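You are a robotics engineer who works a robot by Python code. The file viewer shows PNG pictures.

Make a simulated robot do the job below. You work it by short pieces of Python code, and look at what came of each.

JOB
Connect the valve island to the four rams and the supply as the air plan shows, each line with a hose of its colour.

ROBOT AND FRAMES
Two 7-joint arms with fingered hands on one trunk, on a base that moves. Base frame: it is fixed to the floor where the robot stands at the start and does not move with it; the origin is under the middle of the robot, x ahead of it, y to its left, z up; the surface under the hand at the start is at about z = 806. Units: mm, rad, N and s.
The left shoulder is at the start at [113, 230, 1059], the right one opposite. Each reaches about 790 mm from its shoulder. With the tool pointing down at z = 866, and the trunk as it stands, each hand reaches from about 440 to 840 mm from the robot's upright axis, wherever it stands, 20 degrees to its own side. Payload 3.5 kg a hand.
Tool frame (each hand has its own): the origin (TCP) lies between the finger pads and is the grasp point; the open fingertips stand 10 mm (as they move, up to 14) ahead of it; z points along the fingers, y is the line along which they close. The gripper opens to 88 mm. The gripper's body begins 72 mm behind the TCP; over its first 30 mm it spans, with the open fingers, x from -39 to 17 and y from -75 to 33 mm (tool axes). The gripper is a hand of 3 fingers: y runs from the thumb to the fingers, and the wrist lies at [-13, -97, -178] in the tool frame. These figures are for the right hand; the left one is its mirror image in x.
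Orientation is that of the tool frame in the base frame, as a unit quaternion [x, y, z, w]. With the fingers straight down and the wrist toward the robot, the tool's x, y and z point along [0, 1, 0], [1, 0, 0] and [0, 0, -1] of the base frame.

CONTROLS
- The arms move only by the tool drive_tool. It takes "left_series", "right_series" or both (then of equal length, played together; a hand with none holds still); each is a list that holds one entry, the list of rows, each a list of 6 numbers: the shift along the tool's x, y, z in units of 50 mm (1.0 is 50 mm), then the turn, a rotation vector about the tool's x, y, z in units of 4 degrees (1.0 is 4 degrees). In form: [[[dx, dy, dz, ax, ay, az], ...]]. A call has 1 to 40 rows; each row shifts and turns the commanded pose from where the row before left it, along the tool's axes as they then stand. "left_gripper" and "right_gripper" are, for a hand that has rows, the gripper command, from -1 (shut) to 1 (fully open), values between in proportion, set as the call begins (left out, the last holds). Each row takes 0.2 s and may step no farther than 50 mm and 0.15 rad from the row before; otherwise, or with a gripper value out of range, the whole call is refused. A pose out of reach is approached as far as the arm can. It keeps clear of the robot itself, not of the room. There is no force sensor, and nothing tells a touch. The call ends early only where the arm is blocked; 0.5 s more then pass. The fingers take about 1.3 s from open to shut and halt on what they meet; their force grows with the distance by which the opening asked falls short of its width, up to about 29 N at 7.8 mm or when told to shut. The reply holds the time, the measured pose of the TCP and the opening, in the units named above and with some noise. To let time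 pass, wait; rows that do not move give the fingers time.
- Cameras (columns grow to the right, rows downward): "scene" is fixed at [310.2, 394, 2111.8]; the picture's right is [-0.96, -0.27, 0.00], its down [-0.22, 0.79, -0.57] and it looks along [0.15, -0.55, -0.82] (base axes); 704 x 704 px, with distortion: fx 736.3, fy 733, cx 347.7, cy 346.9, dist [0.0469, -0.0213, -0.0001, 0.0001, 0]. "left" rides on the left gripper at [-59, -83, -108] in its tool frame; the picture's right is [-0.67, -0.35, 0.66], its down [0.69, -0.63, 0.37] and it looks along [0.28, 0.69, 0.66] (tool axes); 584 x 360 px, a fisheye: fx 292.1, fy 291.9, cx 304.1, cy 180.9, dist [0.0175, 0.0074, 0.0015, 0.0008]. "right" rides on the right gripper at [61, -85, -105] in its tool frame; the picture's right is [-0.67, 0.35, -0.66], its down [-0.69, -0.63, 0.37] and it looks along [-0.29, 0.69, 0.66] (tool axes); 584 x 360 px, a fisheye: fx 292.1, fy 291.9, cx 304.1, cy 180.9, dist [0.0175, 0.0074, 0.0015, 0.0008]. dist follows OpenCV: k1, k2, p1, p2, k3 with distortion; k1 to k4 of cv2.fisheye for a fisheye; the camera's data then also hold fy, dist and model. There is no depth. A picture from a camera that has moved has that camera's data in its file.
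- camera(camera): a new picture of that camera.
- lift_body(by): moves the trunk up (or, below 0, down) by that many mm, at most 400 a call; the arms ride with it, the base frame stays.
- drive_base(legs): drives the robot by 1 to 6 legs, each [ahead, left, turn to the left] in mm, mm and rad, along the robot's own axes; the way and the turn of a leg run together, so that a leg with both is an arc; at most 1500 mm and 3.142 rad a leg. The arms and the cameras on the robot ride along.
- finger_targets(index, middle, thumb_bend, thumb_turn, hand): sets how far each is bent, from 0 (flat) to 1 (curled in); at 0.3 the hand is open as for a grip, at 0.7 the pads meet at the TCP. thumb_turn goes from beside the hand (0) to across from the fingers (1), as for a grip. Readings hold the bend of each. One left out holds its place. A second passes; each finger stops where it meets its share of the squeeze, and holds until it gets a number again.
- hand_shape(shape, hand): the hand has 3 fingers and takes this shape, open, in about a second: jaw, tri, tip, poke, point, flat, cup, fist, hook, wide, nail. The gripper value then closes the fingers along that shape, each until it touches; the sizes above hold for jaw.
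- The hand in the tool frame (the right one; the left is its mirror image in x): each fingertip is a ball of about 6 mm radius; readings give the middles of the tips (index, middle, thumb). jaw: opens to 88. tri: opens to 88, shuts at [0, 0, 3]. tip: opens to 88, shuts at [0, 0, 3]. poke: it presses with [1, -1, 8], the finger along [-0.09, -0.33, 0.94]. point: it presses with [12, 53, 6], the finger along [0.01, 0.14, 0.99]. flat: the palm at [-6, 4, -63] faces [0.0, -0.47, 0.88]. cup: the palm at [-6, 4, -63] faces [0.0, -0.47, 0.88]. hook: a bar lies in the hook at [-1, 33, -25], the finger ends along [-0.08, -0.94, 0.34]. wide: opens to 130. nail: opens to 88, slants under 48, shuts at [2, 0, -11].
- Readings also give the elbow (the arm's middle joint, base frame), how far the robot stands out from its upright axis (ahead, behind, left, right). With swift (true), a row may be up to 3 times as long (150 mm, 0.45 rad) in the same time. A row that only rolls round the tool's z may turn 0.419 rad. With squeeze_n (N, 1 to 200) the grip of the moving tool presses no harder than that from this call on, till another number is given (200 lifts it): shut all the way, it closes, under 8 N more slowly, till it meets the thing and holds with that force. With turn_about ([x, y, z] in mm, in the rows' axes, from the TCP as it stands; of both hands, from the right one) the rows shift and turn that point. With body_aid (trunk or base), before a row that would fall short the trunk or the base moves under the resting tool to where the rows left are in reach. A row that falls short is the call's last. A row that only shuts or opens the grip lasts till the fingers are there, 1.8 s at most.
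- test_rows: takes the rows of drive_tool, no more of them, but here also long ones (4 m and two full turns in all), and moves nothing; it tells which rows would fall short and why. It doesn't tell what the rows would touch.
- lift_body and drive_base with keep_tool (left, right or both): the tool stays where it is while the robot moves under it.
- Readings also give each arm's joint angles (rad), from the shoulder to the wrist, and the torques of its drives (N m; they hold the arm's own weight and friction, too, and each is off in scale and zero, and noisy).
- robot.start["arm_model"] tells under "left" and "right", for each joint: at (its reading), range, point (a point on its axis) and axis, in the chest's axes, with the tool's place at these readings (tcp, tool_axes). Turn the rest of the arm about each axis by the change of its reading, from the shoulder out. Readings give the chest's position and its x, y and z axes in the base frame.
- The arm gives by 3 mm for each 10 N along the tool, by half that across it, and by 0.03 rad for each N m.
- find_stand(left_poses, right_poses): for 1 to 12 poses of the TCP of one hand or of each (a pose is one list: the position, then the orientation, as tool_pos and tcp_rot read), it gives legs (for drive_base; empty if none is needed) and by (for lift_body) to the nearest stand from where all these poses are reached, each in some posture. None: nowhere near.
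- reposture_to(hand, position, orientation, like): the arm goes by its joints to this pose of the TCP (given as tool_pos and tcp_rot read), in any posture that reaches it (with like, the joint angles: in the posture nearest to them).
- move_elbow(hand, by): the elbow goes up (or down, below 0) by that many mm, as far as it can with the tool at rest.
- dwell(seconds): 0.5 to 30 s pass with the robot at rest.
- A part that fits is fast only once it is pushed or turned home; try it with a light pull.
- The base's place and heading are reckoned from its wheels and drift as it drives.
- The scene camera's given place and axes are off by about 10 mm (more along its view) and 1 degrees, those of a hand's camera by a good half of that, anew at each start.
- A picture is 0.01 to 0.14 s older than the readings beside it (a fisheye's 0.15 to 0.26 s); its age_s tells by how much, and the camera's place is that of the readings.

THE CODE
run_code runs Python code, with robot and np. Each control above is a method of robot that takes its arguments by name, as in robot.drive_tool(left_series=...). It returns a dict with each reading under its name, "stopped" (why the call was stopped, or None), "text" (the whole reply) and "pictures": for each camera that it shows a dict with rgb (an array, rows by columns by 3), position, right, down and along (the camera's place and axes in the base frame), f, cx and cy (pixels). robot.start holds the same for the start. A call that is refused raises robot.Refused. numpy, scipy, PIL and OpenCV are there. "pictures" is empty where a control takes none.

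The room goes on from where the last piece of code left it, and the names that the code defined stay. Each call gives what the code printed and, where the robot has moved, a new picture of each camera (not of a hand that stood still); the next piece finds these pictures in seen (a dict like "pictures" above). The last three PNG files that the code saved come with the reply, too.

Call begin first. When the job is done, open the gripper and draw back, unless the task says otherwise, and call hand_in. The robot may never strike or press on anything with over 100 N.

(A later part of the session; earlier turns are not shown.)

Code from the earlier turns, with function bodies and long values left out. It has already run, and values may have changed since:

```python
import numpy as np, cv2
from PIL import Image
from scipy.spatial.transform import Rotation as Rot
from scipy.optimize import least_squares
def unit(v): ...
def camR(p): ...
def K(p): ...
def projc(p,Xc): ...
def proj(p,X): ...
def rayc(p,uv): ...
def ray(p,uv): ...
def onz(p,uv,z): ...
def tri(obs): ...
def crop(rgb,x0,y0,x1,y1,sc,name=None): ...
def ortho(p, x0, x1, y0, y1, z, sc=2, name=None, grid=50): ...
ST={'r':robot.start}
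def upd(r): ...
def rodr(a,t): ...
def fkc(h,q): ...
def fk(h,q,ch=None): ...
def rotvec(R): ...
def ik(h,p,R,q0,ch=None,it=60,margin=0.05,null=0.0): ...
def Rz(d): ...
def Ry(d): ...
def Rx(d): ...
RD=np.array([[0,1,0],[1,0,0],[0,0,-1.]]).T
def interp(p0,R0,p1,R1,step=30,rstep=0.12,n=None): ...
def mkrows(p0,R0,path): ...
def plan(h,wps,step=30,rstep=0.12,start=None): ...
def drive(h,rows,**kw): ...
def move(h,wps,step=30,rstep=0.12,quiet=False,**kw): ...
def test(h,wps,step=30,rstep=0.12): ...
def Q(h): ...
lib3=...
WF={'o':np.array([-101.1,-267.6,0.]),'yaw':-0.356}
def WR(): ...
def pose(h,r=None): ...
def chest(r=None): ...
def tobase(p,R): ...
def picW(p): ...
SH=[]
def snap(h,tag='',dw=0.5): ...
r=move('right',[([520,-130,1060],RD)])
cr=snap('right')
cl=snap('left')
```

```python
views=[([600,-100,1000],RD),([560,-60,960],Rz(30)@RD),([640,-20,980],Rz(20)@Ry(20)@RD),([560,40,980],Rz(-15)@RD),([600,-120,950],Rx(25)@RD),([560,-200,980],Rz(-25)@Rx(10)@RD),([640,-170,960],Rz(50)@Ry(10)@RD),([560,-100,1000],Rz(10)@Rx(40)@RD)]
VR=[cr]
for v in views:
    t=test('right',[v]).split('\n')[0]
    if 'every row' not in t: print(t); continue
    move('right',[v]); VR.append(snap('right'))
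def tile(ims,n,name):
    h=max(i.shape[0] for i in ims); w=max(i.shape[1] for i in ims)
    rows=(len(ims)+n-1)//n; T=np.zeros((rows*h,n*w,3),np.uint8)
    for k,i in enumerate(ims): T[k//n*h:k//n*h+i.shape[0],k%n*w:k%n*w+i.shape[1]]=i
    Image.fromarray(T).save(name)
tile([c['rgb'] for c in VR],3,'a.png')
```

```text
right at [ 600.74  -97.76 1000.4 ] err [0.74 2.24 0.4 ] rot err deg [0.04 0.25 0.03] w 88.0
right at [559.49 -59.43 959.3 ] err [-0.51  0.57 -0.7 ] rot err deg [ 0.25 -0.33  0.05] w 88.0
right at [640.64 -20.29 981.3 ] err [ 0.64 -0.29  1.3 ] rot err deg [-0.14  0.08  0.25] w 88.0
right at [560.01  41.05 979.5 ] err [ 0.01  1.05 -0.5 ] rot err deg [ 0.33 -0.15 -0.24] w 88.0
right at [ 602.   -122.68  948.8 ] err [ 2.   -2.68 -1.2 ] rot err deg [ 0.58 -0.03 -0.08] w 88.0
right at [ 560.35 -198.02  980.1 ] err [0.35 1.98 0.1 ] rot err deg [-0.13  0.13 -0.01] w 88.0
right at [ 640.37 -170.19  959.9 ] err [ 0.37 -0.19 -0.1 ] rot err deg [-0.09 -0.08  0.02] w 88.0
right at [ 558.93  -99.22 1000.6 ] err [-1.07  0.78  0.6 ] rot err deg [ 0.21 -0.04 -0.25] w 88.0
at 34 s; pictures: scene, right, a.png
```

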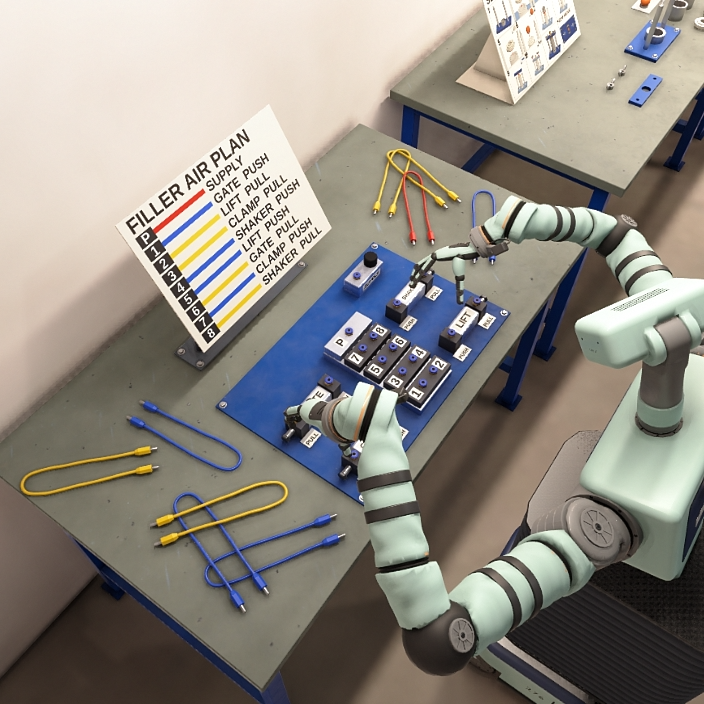

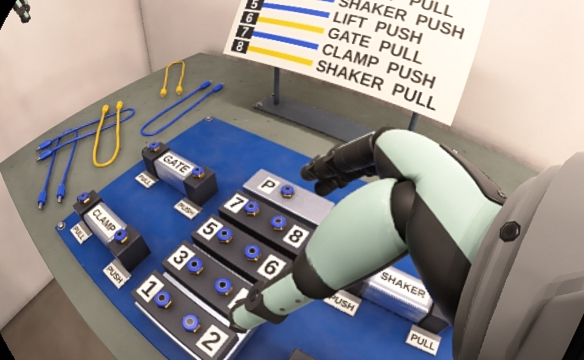

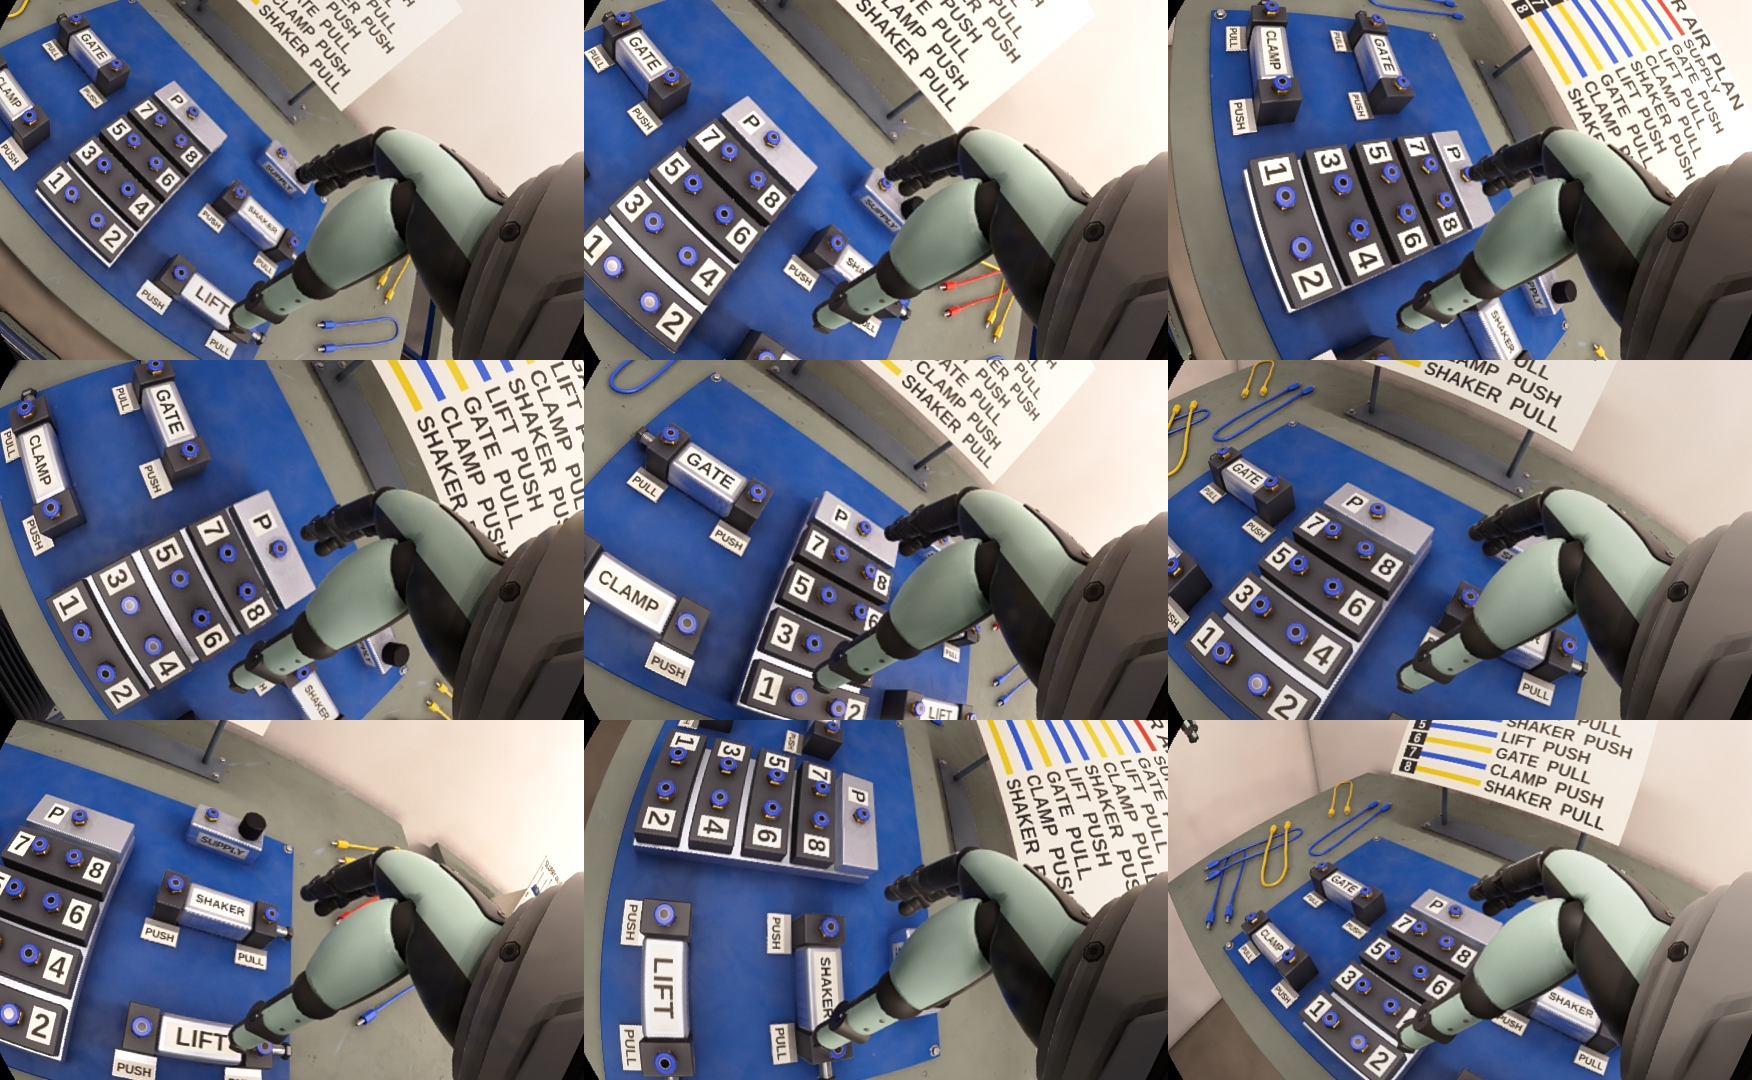

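```python
a0={'1':(179,484),'2':(243,550),'3':(259,411),'4':(319,472),'5':(334,349),'6':(389,406),'7':(401,297),'8':(452,350),'P':(483,279),'S':(706,380),'Gs':(291,160),'Gl':(190,45),'Cs':(74,290),'Ss':(600,479),'Sl':(735,602),'Ls':(452,681)}
a0={k:np.array(v)/2.5-0.3 for k,v in a0.items()}
a3={'1':(81,272),'2':(105,313),'3':(129,246),'4':(153,285),'5':(180,218),'6':(201,257),'7':(228,192),'8':(247,230),'P':(278,187),'Gs':(189,89),'Cs':(51,148),'Cl':(25,48)}
for k in a3:
    if k in a0: print(k,tri([(VR[0],a0[k]),(VR[3],np.array(a3[k],float))]))
crop(VR[2]['rgb'],70,130,340,330,5,'a.png');crop(VR[5]['rgb'],20,120,290,350,5,'b.png');
```

```text
1 (array([505.34,  13.07, 858.76]), array([-0.44, -0.13,  0.31,  0.16]))
2 (array([504.88, -24.91, 859.43]), array([-0.83, -0.15,  0.6 ,  0.26]))
3 (array([552.4 ,  12.35, 861.62]), array([-0.51, -0.14,  0.34,  0.18]))
4 (array([553.18, -24.94, 859.44]), array([-0.82, -0.13,  0.56,  0.25]))
5 (array([600.97,  12.19, 860.39]), array([-0.52, -0.12,  0.33,  0.17]))
6 (array([600.77, -25.27, 859.49]), array([-0.94, -0.11,  0.62,  0.26]))
7 (array([649.09,  12.21, 859.68]), array([-0.69, -0.11,  0.43,  0.2 ]))
8 (array([648.55, -25.72, 859.37]), array([-0.94, -0.05,  0.62,  0.23]))
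P (array([696.12,  -6.23, 858.03]), array([-1.58, -0.05,  1.04,  0.36]))
Gs (array([656.81, 111.36, 861.38]), array([-0.62, -0.35,  0.36,  0.31]))
Cs (array([525.63, 113.04, 859.04]), array([-0.11, -0.07,  0.08,  0.07]))
at 34 s; pictures: a.png, b.png
```

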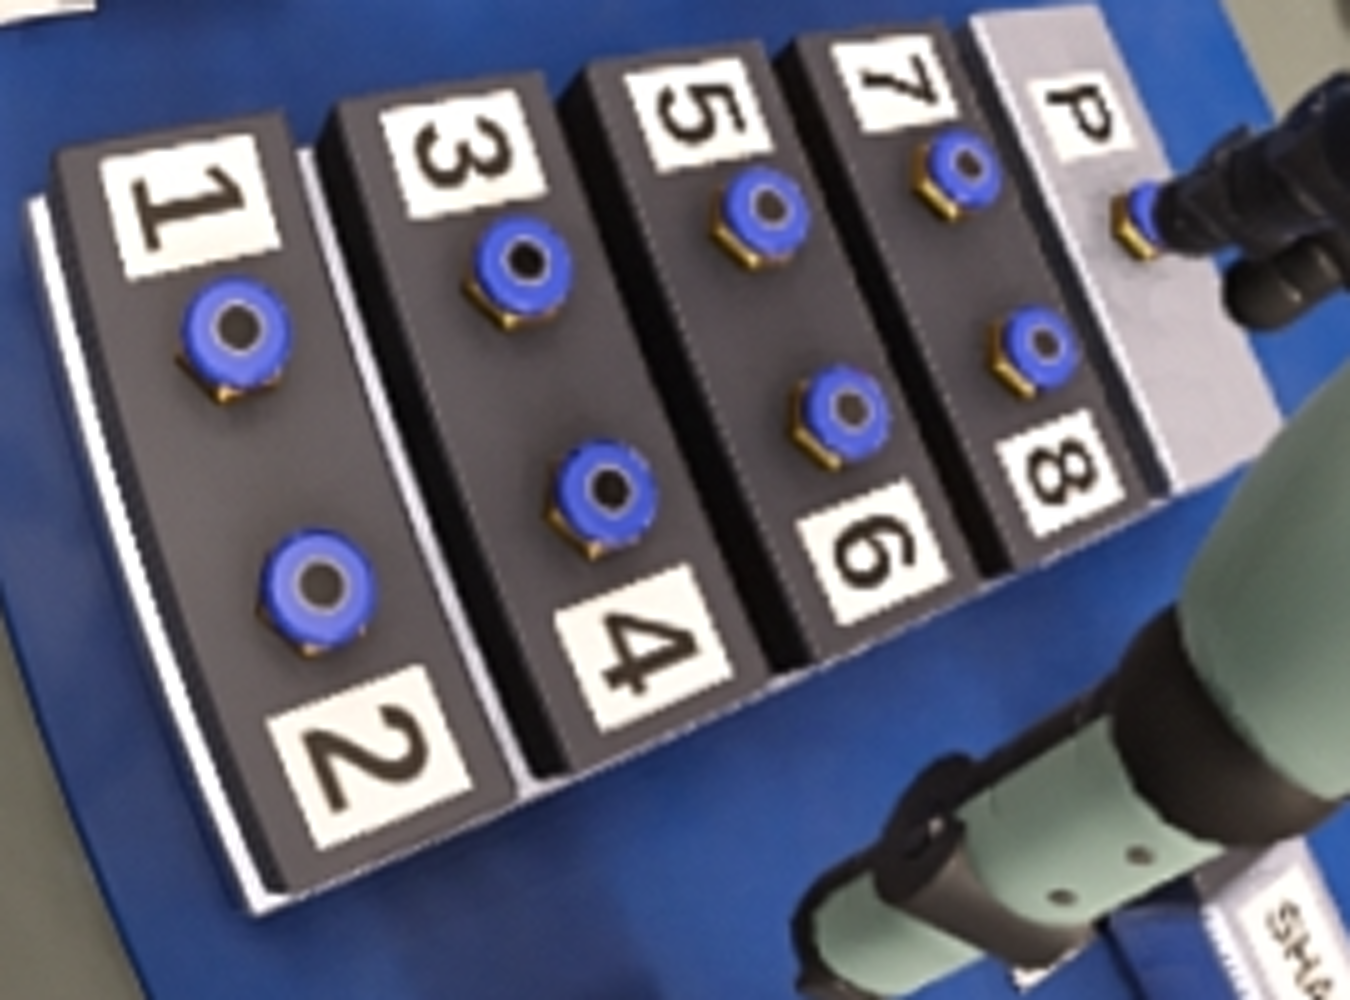

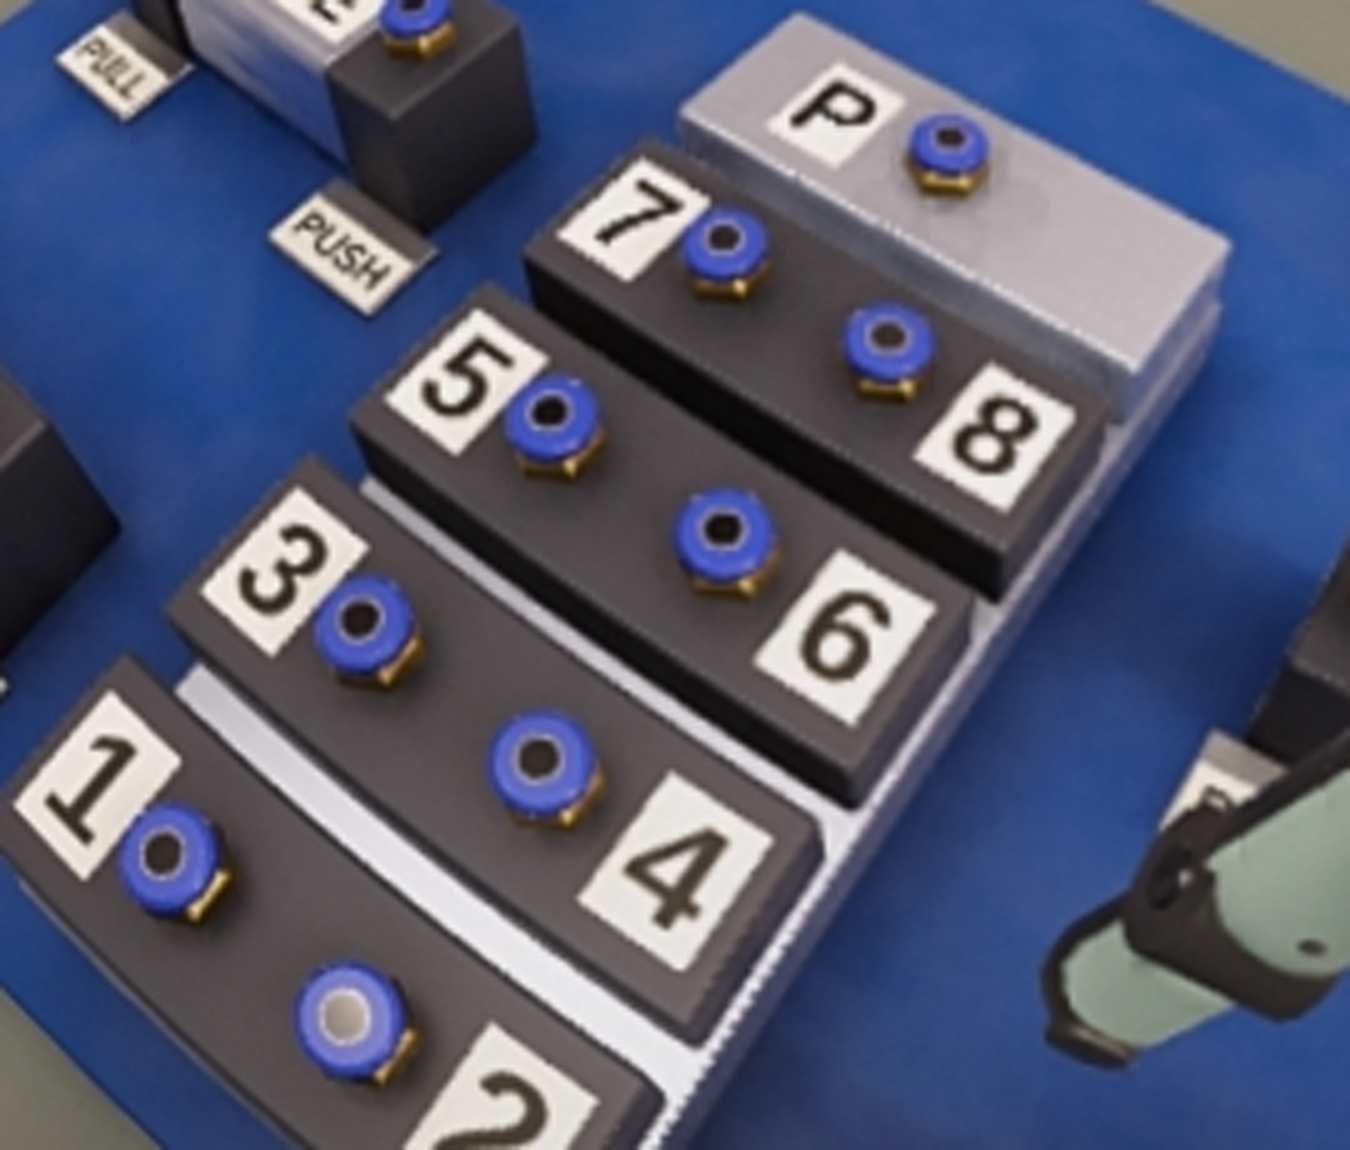

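```python
lib4=r'''
from scipy import ndimage as ndi
def patch(p,X,half=12,res=0.25,e1=(1,0,0),e2=(0,1,0)):
    n=int(round(half/res)); g=np.arange(-n,n+1)*res
    A,B=np.meshgrid(g,g,indexing='ij')
    pts=np.asarray(X)+A.reshape(-1,1)*np.array(e1)+B.reshape(-1,1)*np.array(e2)
    uv=proj(p,pts).astype(np.float32); N=2*n+1
    ok=(uv[:,0]>=0)&(uv[:,0]<=p['rgb'].shape[1]-1)&(uv[:,1]>=0)&(uv[:,1]<=p['rgb'].shape[0]-1)
    im=cv2.remap(p['rgb'].astype(np.float32),uv[:,0].reshape(N,N),uv[:,1].reshape(N,N),cv2.INTER_CUBIC)
    return im,g,ok.reshape(N,N)
def findsock(p,X,search=5,res=0.25):
    X=np.asarray(X,float)
    v=(X-p['position']); 
    if v@camR(p)[:,2]<0: return None
    im,g,ok=patch(p,X,search+6,res)
    if ok.mean()<0.8: return None
    b=(im[...,2]-0.5*im[...,0]-0.5*im[...,1]).astype(np.float32)
    n=int(6/res); t=np.arange(-n,n+1)*res; r=np.hypot(*np.meshgrid(t,t))
    T=(1/(1+np.exp(-(r-3.3)/0.5))).astype(np.float32); M=(r<=5.8).astype(np.float32)
    T0=(T-(T*M).sum()/M.sum())*M; T0/=np.linalg.norm(T0)
    c=cv2.matchTemplate(b,T0.astype(np.float32),cv2.TM_CCORR)
    s1=cv2.matchTemplate(b,M,cv2.TM_CCORR); s2=cv2.matchTemplate(b*b,M,cv2.TM_CCORR)
    sd=np.sqrt(np.maximum(s2-s1*s1/M.sum(),1)); nc=c/(sd+np.sqrt(M.sum())*2)
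    i,j=np.unravel_index(np.argmax(nc),nc.shape)
    if not(0<i<nc.shape[0]-1 and 0<j<nc.shape[1]-1): return None
    di=0.5*(nc[i-1,j]-nc[i+1,j])/(nc[i-1,j]-2*nc[i,j]+nc[i+1,j]); dj=0.5*(nc[i,j-1]-nc[i,j+1])/(nc[i,j-1]-2*nc[i,j]+nc[i,j+1])
    Y=X+np.array([g[n]+(i+di)*res,g[n]+(j+dj)*res,0])
    return proj(p,Y)[0],float(nc[i,j]),Y
CAL={'left':np.zeros(6),'right':np.zeros(6)}
def cal(c,x=None):
    x=CAL[c['h']] if x is None else x
    q=dict(c); R=camR(c); q['position']=c['position']+R@x[:3]; R=R@Rot.from_rotvec(x[3:6]).as_matrix()
    q['right'],q['down'],q['along']=R.T; return q
'''
open('lib4.py','w').write(lib4); exec(lib4)
SK={k:onz(VR[0],v,859.5)[0] for k,v in a0.items()}
SK['Cl']=onz(VR[3],a3['Cl'],859.5)[0]; SK['Ll']=onz(VR[7],(81,343),859.5)[0]
def gather(V,thr=0.8,search=6):
    obs=[]
    for i,c in enumerate(V):
        cc=cal(c)
        for k,X in SK.items():
            f=findsock(cc,X,search)
            if f and f[1]>thr: obs.append((i,k,f[0],f[1]))
    return obs
obs=gather(VR); print(len(obs))
keys=list(SK)
def BA(V,obs,fixS=False):
    def res(x):
        cs=[cal(c,x[:6]) for c in V]; S=x[6:].reshape(-1,3)
        return np.concatenate([proj(cs[i],S[keys.index(k)])[0]-uv for i,k,uv,_ in obs])
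    x0=np.r_[CAL[V[0]['h']],np.concatenate([SK[k] for k in keys])]
    r=least_squares(res,x0,loss='soft_l1',f_scale=0.5,x_scale=np.r_[1,1,1,.005,.005,.005,np.ones(3*len(keys))])
    return r
r=BA(VR,obs); print(r.x[:3],np.degrees(r.x[3:6]),np.sqrt(np.mean(r.fun**2)))
for k,X in zip(keys,r.x[6:].reshape(-1,3)): print(k,X,sum(o[1]==k for o in obs))
f=r.fun.reshape(-1,2)
for i in range(len(VR)):
    m=np.array([o[0]==i for o in obs]); print(i,m.sum(),f[m].mean(0),f[m].std(0))
```

```text
75
[10.21 -4.47 -6.77] [-0.53 -0.2  -0.24] 0.670757977869579
1 [506.63  11.97 863.08] 5
2 [506.16 -27.61 862.6 ] 6
3 [556.21  11.6  862.57] 5
4 [555.66 -27.9  862.53] 7
5 [605.47  11.2  862.53] 6
6 [605.21 -28.3  862.44] 7
7 [655.13  10.85 862.07] 6
8 [654.84 -28.74 862.28] 6
P [704.2   -9.49 862.4 ] 5
S [ 770.73 -149.08  866.67] 1
Gs [666.01 115.47 859.46] 5
Gl [650.55 189.82 891.59] 1
Cs [527.35 116.61 859.72] 3
Ss [ 663.45 -133.73  861.71] 5
Sl [ 653.44 -233.44  875.22] 3
Ls [ 524.48 -132.29  863.64] 2
Cl [524.66 236.45 842.27] 1
Ll [ 524.73 -239.24  867.41] 1
0 14 [-0.08  0.2 ] [0.15 0.27]
1 12 [-0.9   1.62] [0.39 0.64]
2 10 [0.69 0.04] [0.36 0.36]
3 13 [-0.06 -0.26] [0.1  0.18]
code9:59: RuntimeWarning: Mean of empty slice.
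  m=np.array([o[0]==i for o in obs]); print(i,m.sum(),f[m].mean(0),f[m].std(0))
numpy/_core/_methods.py:136: RuntimeWarning: invalid value encountered in divide
  ret = um.true_divide(
numpy/_core/_methods.py:222: RuntimeWarning: Degrees of freedom <= 0 for slice
  ret = _var(a, axis=axis, dtype=dtype, out=out, ddof=ddof,
numpy/_core/_methods.py:180: RuntimeWarning: invalid value encountered in divide
  arrmean = um.true_divide(arrmean, div, out=arrmean,
numpy/_core/_methods.py:211: RuntimeWarning: invalid value encountered in divide
  ret = um.true_divide(
4 0 [nan nan] [nan nan]
5 12 [ 0.01 -0.08] [0.23 0.35]
6 10 [ 0.28 -0.38] [0.19 0.28]
7 1 [ 0. -0.] [0. 0.]
8 3 [ 0.19 -0.96] [0.06 0.28]
at 34 s; pictures: none, as the robot has not moved
```

```python
for it in range(3):
    CAL['right']=r.x[:6].copy()
    for k,X in zip(keys,r.x[6:].reshape(-1,3)):
        SK[k]=X.copy()
    zz=np.median([X[2] for X in SK.values()])
    for k in SK:
        if abs(SK[k][2]-zz)>3:
            o=[o for o in obs if o[1]==k][0]; SK[k]=onz(cal(VR[o[0]]),o[2],zz)[0]
    obs=gather(VR,0.8,9); r=BA(VR,obs); print(len(obs),r.x[:3],np.degrees(r.x[3:6]),np.sqrt(np.mean(r.fun**2)))
for k,X in zip(keys,r.x[6:].reshape(-1,3)): print(k,X,sum(o[1]==k for o in obs))
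f=r.fun.reshape(-1,2)
for i in range(len(VR)):
    m=np.array([o[0]==i for o in obs]); print(i,m.sum(),f[m].mean(0),f[m].std(0), VR[i]['tR'].T@(VR[i]['position']-VR[i]['tp']),np.degrees(rotvec(VR[i]['tR'].T@camR(VR[i]))))
```

```text
104 [11.4  -4.23 -7.19] [-0.45 -0.15 -0.03] 0.6588044433422787
105 [11.41 -4.2  -7.21] [-0.45 -0.14 -0.02] 0.6593147511144917
105 [11.41 -4.2  -7.21] [-0.45 -0.14 -0.02] 0.6593906073522654
1 [507.62  12.08 862.9 ] 8
2 [507.17 -27.72 862.96] 8
3 [557.27  11.55 862.64] 8
4 [556.64 -28.11 862.39] 8
5 [606.74  11.07 862.52] 9
6 [606.39 -28.68 862.53] 9
7 [656.52  10.61 862.26] 9
8 [656.19 -29.14 862.34] 9
P [706.    -9.84 862.21] 8
S [ 800.69 -152.86  842.01] 1
Gs [667.87 115.64 860.19] 6
Gl [671.35 224.05 858.47] 2
Cs [528.64 117.08 860.31] 5
Ss [ 664.61 -134.79  861.35] 6
Sl [ 653.98 -234.61  875.53] 3
Ls [ 525.84 -133.12  861.59] 4
Cl [533.68 209.71 878.54] 1
Ll [ 507.94 -272.36  743.3 ] 1
0 14 [-0.25  0.49] [0.2  0.22] [  62.29  -83.49 -105.6 ] [-41.5   47.01 130.77]
1 12 [-0.84  1.57] [0.32 0.42] [  61.68  -84.   -104.9 ] [-41.52  46.98 130.77]
2 10 [0.6  0.25] [0.28 0.34] [  59.98  -84.1  -104.85] [-41.39  46.99 130.74]
3 13 [ 0.11 -0.36] [0.11 0.15] [  61.72  -83.84 -105.08] [-41.52  46.81 130.79]
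4 12 [-0.18  0.66] [0.14 0.4 ] [  60.45  -82.94 -104.67] [-41.44  46.95 130.81]
5 12 [ 0.03 -0.46] [0.23 0.39] [  62.04  -84.9  -105.36] [-41.52  46.79 130.81]
6 10 [ 0.33 -0.45] [0.18 0.24] [  62.86  -85.79 -105.12] [-41.57  46.69 130.75]
7 12 [-0.06 -0.13] [0.1  0.12] [  62.    -84.31 -106.08] [-41.56  46.8  130.79]
8 10 [ 0.35 -1.23] [0.25 0.41] [  60.99  -85.19 -103.17] [-41.54  46.72 130.71]
at 34 s; pictures: none, as the robot has not moved
```

```python
good=[k for k in keys if sum(o[1]==k for o in obs)>=4]
obs2=[o for o in obs if o[1] in good]
# free pose per view, fixed scale later
def viewpose(c,pts,uvs):
    def res(x): return (proj(cal(c,x),pts)-uvs).ravel()
    rr=least_squares(res,CAL[c['h']],x_scale=[1,1,1,.005,.005,.005]); return rr
S=dict(zip(keys,r.x[6:].reshape(-1,3)))
Rm0=np.mean([c['tR'].T@camR(c) for c in VR],0); u,_,vt=np.linalg.svd(Rm0); Rm0=u@vt
def fromtcp(c,mode):
    q=dict(c)
    R=camR(c)@Rm0.T
    q['position']=c['tp']+R@np.array([61,-85,-105.]); return q
for mode in ['cam','tcp']:
    V=VR if mode=='cam' else [fromtcp(c,mode) for c in VR]
    rr=BA(V,obs2); print(mode,rr.x[:3],np.degrees(rr.x[3:6]),np.sqrt(np.mean(rr.fun**2)))
    SS=dict(zip(keys,rr.x[6:].reshape(-1,3))); print(SS['7']-SS['1'],SS['1']-SS['2'],SS['1'])
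    f=rr.fun.reshape(-1,2)
    print(np.array([f[np.array([o[0]==i for o in obs2])].mean(0) for i in range(len(VR))]).T)
# full free BA
def resf(x):
    Sx=x[:3*len(good)].reshape(-1,3); P=x[3*len(good):].reshape(-1,6)
    cs=[cal(c,P[i]) for i,c in enumerate(VR)]
    e=np.concatenate([proj(cs[i],Sx[good.index(k)])[0]-uv for i,k,uv,_ in obs2])/0.15
    d=(P-P.mean(0))/np.array([1.5,1.5,1.5,.004,.004,.004])
    return np.r_[e,d.ravel()]
x0=np.r_[np.concatenate([S[k] for k in good]),np.tile(r.x[:6],len(VR))]
rf=least_squares(resf,x0,x_scale=np.r_[np.ones(3*len(good)),np.tile([1,1,1,.005,.005,.005],len(VR))])
print(np.sqrt(np.mean(rf.fun[:2*len(obs2)]**2))*0.15)
for k,X in zip(good,rf.x[:3*len(good)].reshape(-1,3)): print(k,X)
P=rf.x[3*len(good):].reshape(-1,6); print(np.c_[P[:,:3],np.degrees(P[:,3:])])
```

```text
cam [11.54 -4.31 -7.13] [-0.47 -0.17 -0.02] 0.6828553341249148
[148.9   -1.49  -0.7 ] [ 0.45 39.81 -0.05] [507.66  12.09 862.94]
[[-0.26 -0.89  0.6   0.12 -0.22  0.04  0.39 -0.07  0.37]
 [ 0.49  1.66  0.26 -0.39  0.75 -0.53 -0.5  -0.13 -1.26]]
tcp [11.95 -2.44 -8.78] [-0.13 -0.23  0.12] 0.638628674885258
[150.89  -1.24  -0.19] [ 0.35 40.24  0.05] [505.81  12.15 861.09]
[[ 0.1  -0.34  0.76  0.06  0.06 -0.07  0.14 -0.21 -0.28]
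 [ 0.01  0.91  0.53 -2.01 -0.06 -0.39 -0.03 -0.09  0.37]]
0.04581332702600019
1 [507.91  11.86 861.31]
2 [507.45 -27.94 861.38]
3 [557.66  11.35 861.33]
4 [557.17 -28.41 861.35]
5 [607.33  10.86 861.42]
6 [606.94 -28.91 861.39]
7 [657.09  10.37 861.39]
8 [656.75 -29.4  861.36]
P [706.62 -10.   861.28]
Gs [668.11 115.47 859.37]
Cs [529.02 116.94 859.29]
Ss [ 665.55 -134.99  859.43]
Ls [ 526.12 -133.6   859.44]
[[ 9.96 -1.79 -6.33 -0.2  -0.04  0.02]
 [10.36 -1.72 -7.1  -0.25 -0.11 -0.02]
 [11.07 -2.18 -7.75 -0.2   0.1   0.1 ]
 [11.   -3.06 -6.31 -0.16 -0.03  0.08]
 [10.35 -2.18 -6.34 -0.28 -0.04  0.18]
 [10.42 -2.56 -5.9  -0.17  0.03  0.13]
 [11.1  -2.99 -6.22 -0.15 -0.05  0.1 ]
 [10.76 -2.59 -6.69 -0.27 -0.02  0.05]
 [10.67 -3.1  -5.68 -0.23  0.13  0.18]]
at 34 s; pictures: none, as the robot has not moved
```

```python
CAL['right']=P.mean(0)
for k,X in zip(good,rf.x[:3*len(good)].reshape(-1,3)): SK[k]=X.copy()
SK['Gl']=np.array([669.3,223.5,859.4]); SK['Cl']=np.array([530.1,225,859.4]); SK['Sl']=np.array([664.4,-243,859.4]); SK['Ll']=np.array([525,-241.6,859.4]); SK['S']=onz(cal(VR[0]),a0['S'],859.4)[0]
print(SK['S'])
move('right',[([560,-380,1020],RD)]); c1=snap('right'); VR.append(c1)
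ortho(cal(c1),400,1000,-750,-100,812,2,'a.png')
move('right',[([560,-450,900],RD)]); c2=snap('right'); VR.append(c2)
crop(c2['rgb'],0,0,584,360,2.5,'b.png');
```

```text
[ 780.3  -150.89  859.4 ]
right at [ 561.23 -378.85 1019.  ] err [ 1.23  1.15 -1.  ] rot err deg [0.04 0.25 0.29] w 88.0
right at [ 558.9  -450.34  900.8 ] err [-1.1  -0.34  0.8 ] rot err deg [-0.07 -0.09  0.03] w 88.0
at 39 s; pictures: scene, right, a.png, b.png
```

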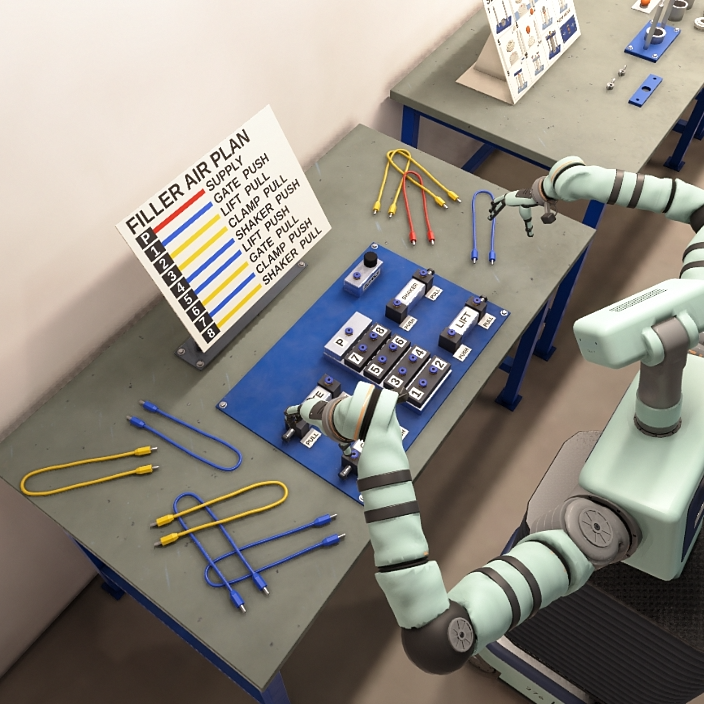

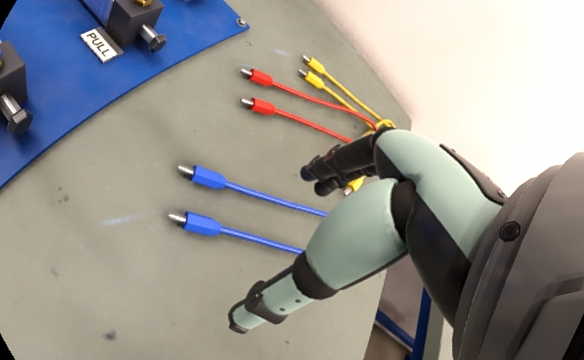

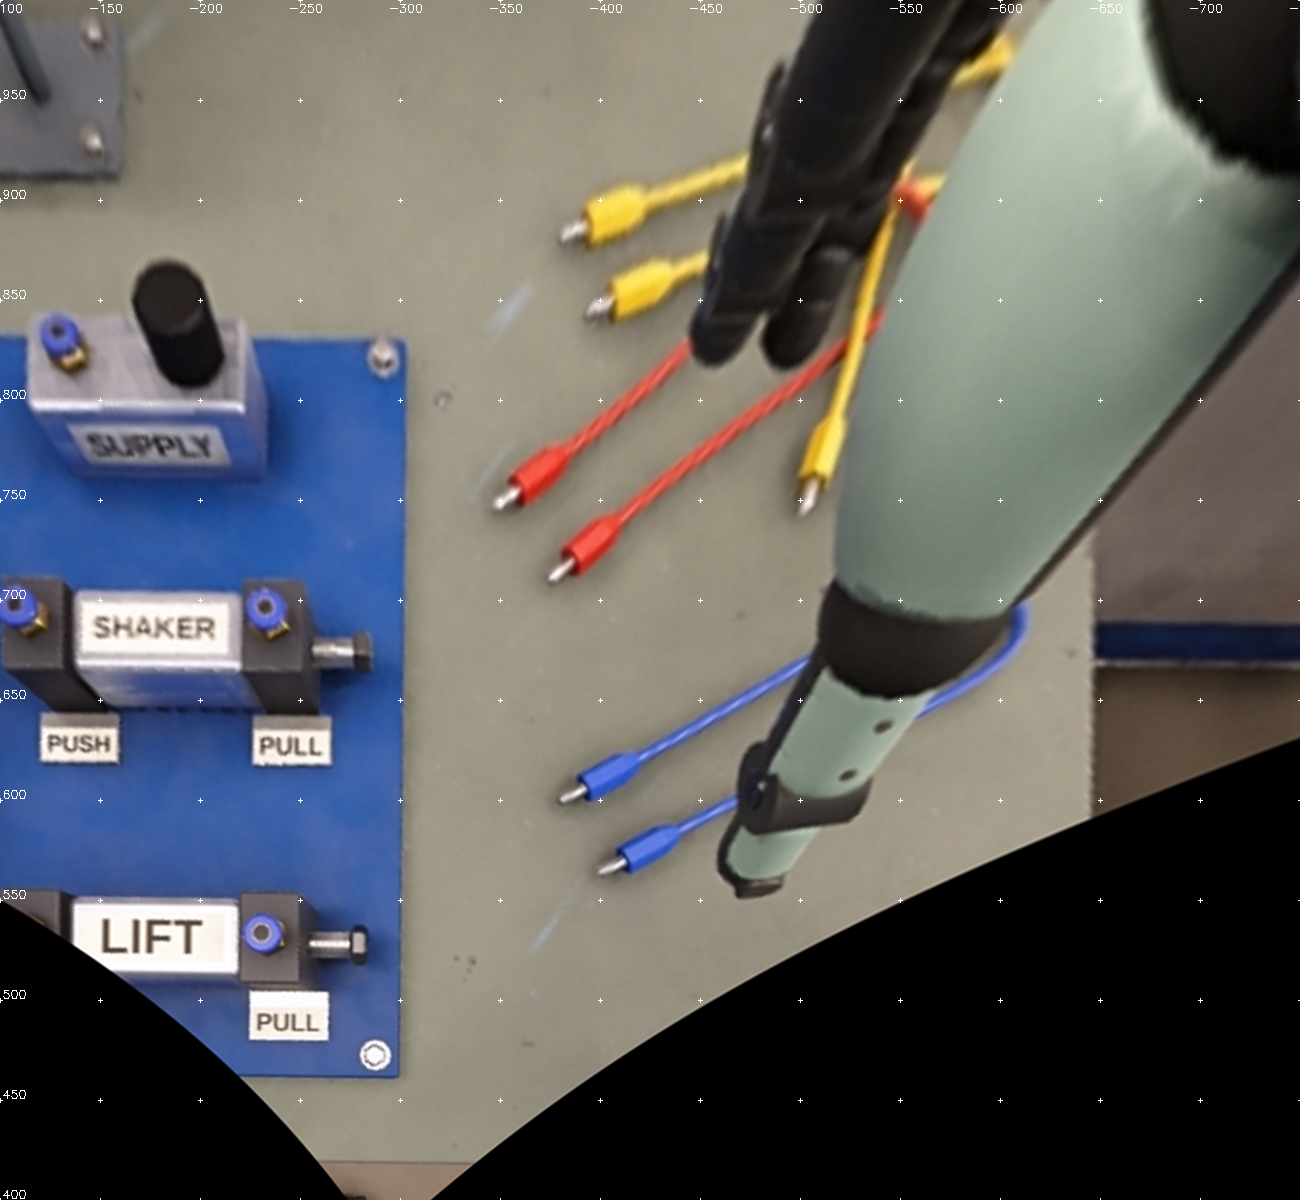

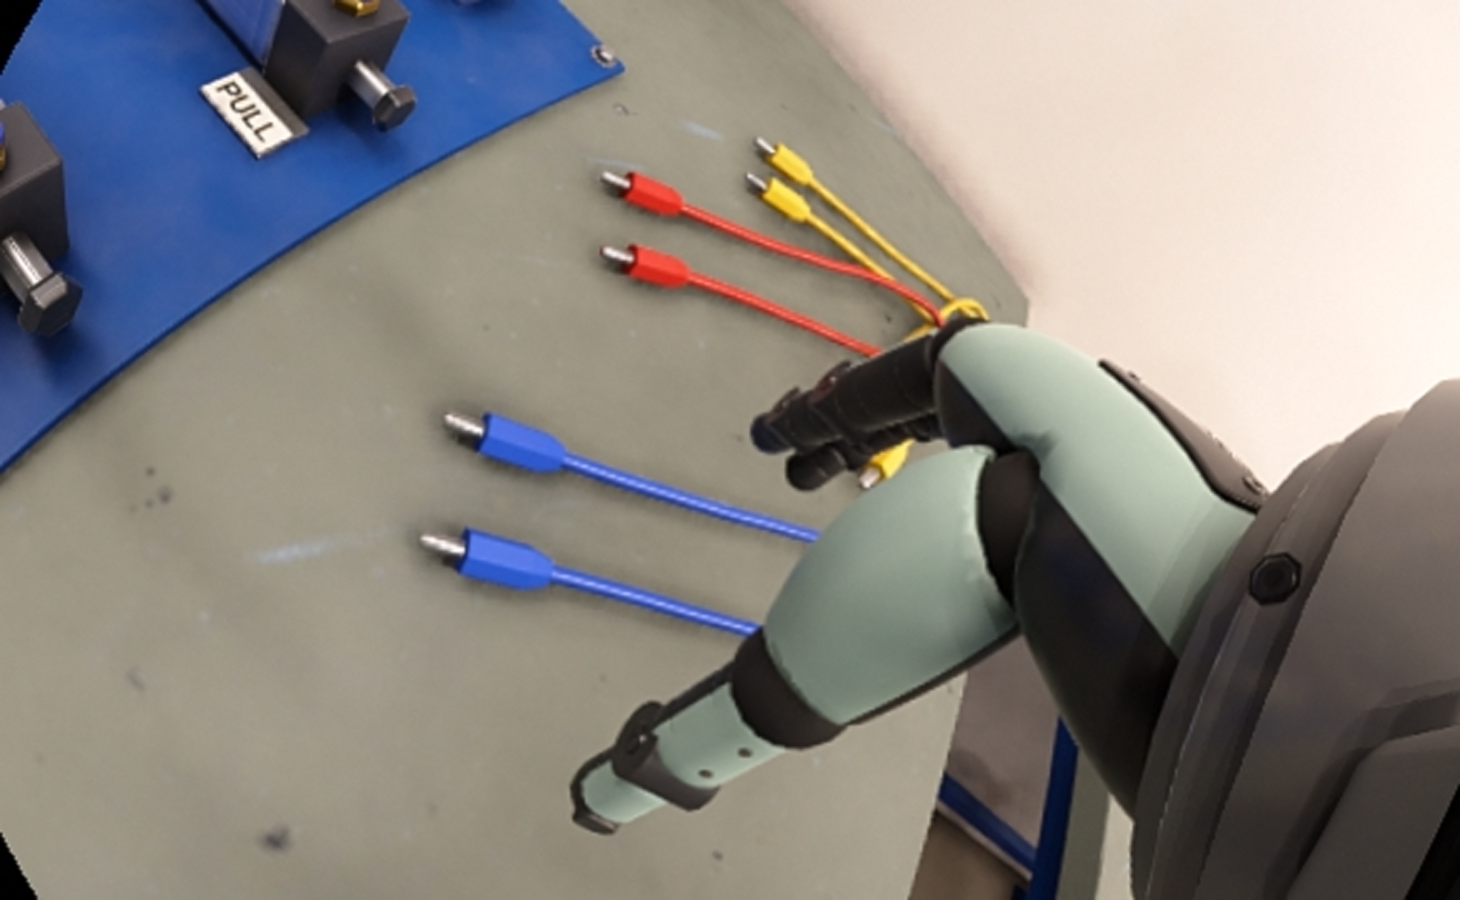

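```python
move('right',[([540,-450,1050],RD)])
MIR=np.diag([1,-1,1.]); MX=np.diag([-1,1,1.])
def mir(v): return (MIR@np.array(v[0],float),MIR@v[1]@MX)
VL=[]
for v in [([520,-130,1060],RD)]+views:
    v=mir(v)
    t=test('left',[v]).split('\n')[0]
    if 'every row' not in t: print(t); continue
    move('left',[v]); VL.append(snap('left'))
tile([c['rgb'] for c in VL],3,'a.png')
```

```text
right at [ 540.37 -451.58 1049.  ] err [ 0.37 -1.58 -1.  ] rot err deg [-0.09  0.07 -0.13] w 88.0
left at [ 520.15  130.15 1063.  ] err [0.15 0.15 3.  ] rot err deg [0.16 0.03 0.03] w 87.6
left at [ 600.26  100.94 1000.  ] err [0.26 0.94 0.  ] rot err deg [-0.22 -0.12  0.19] w 87.6
left at [559.4  59.6 961.6] err [-0.6 -0.4  1.6] rot err deg [-0.05  0.41  0.13] w 87.6
left at [638.9   19.39 979.8 ] err [-1.1  -0.61 -0.2 ] rot err deg [-0.22 -0.2   0.01] w 87.6
left at [560.08 -39.47 981.3 ] err [0.08 0.53 1.3 ] rot err deg [-0.1   0.05 -0.12] w 87.6
left at [599.79 121.99 950.5 ] err [-0.21  1.99  0.5 ] rot err deg [ 0.63 -0.04  0.16] w 87.6
left at [560.69 199.31 978.4 ] err [ 0.69 -0.69 -1.6 ] rot err deg [-0.06  0.4  -0.08] w 87.6
left at [639.5 171.  961.4] err [-0.5  1.   1.4] rot err deg [-0.24 -0.24 -0.08] w 87.6
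left at [ 559.84  100.31 1000.4 ] err [-0.16  0.31  0.4 ] rot err deg [-0.2   0.16 -0.02] w 87.6
at 62 s; pictures: scene, right, left, a.png
```

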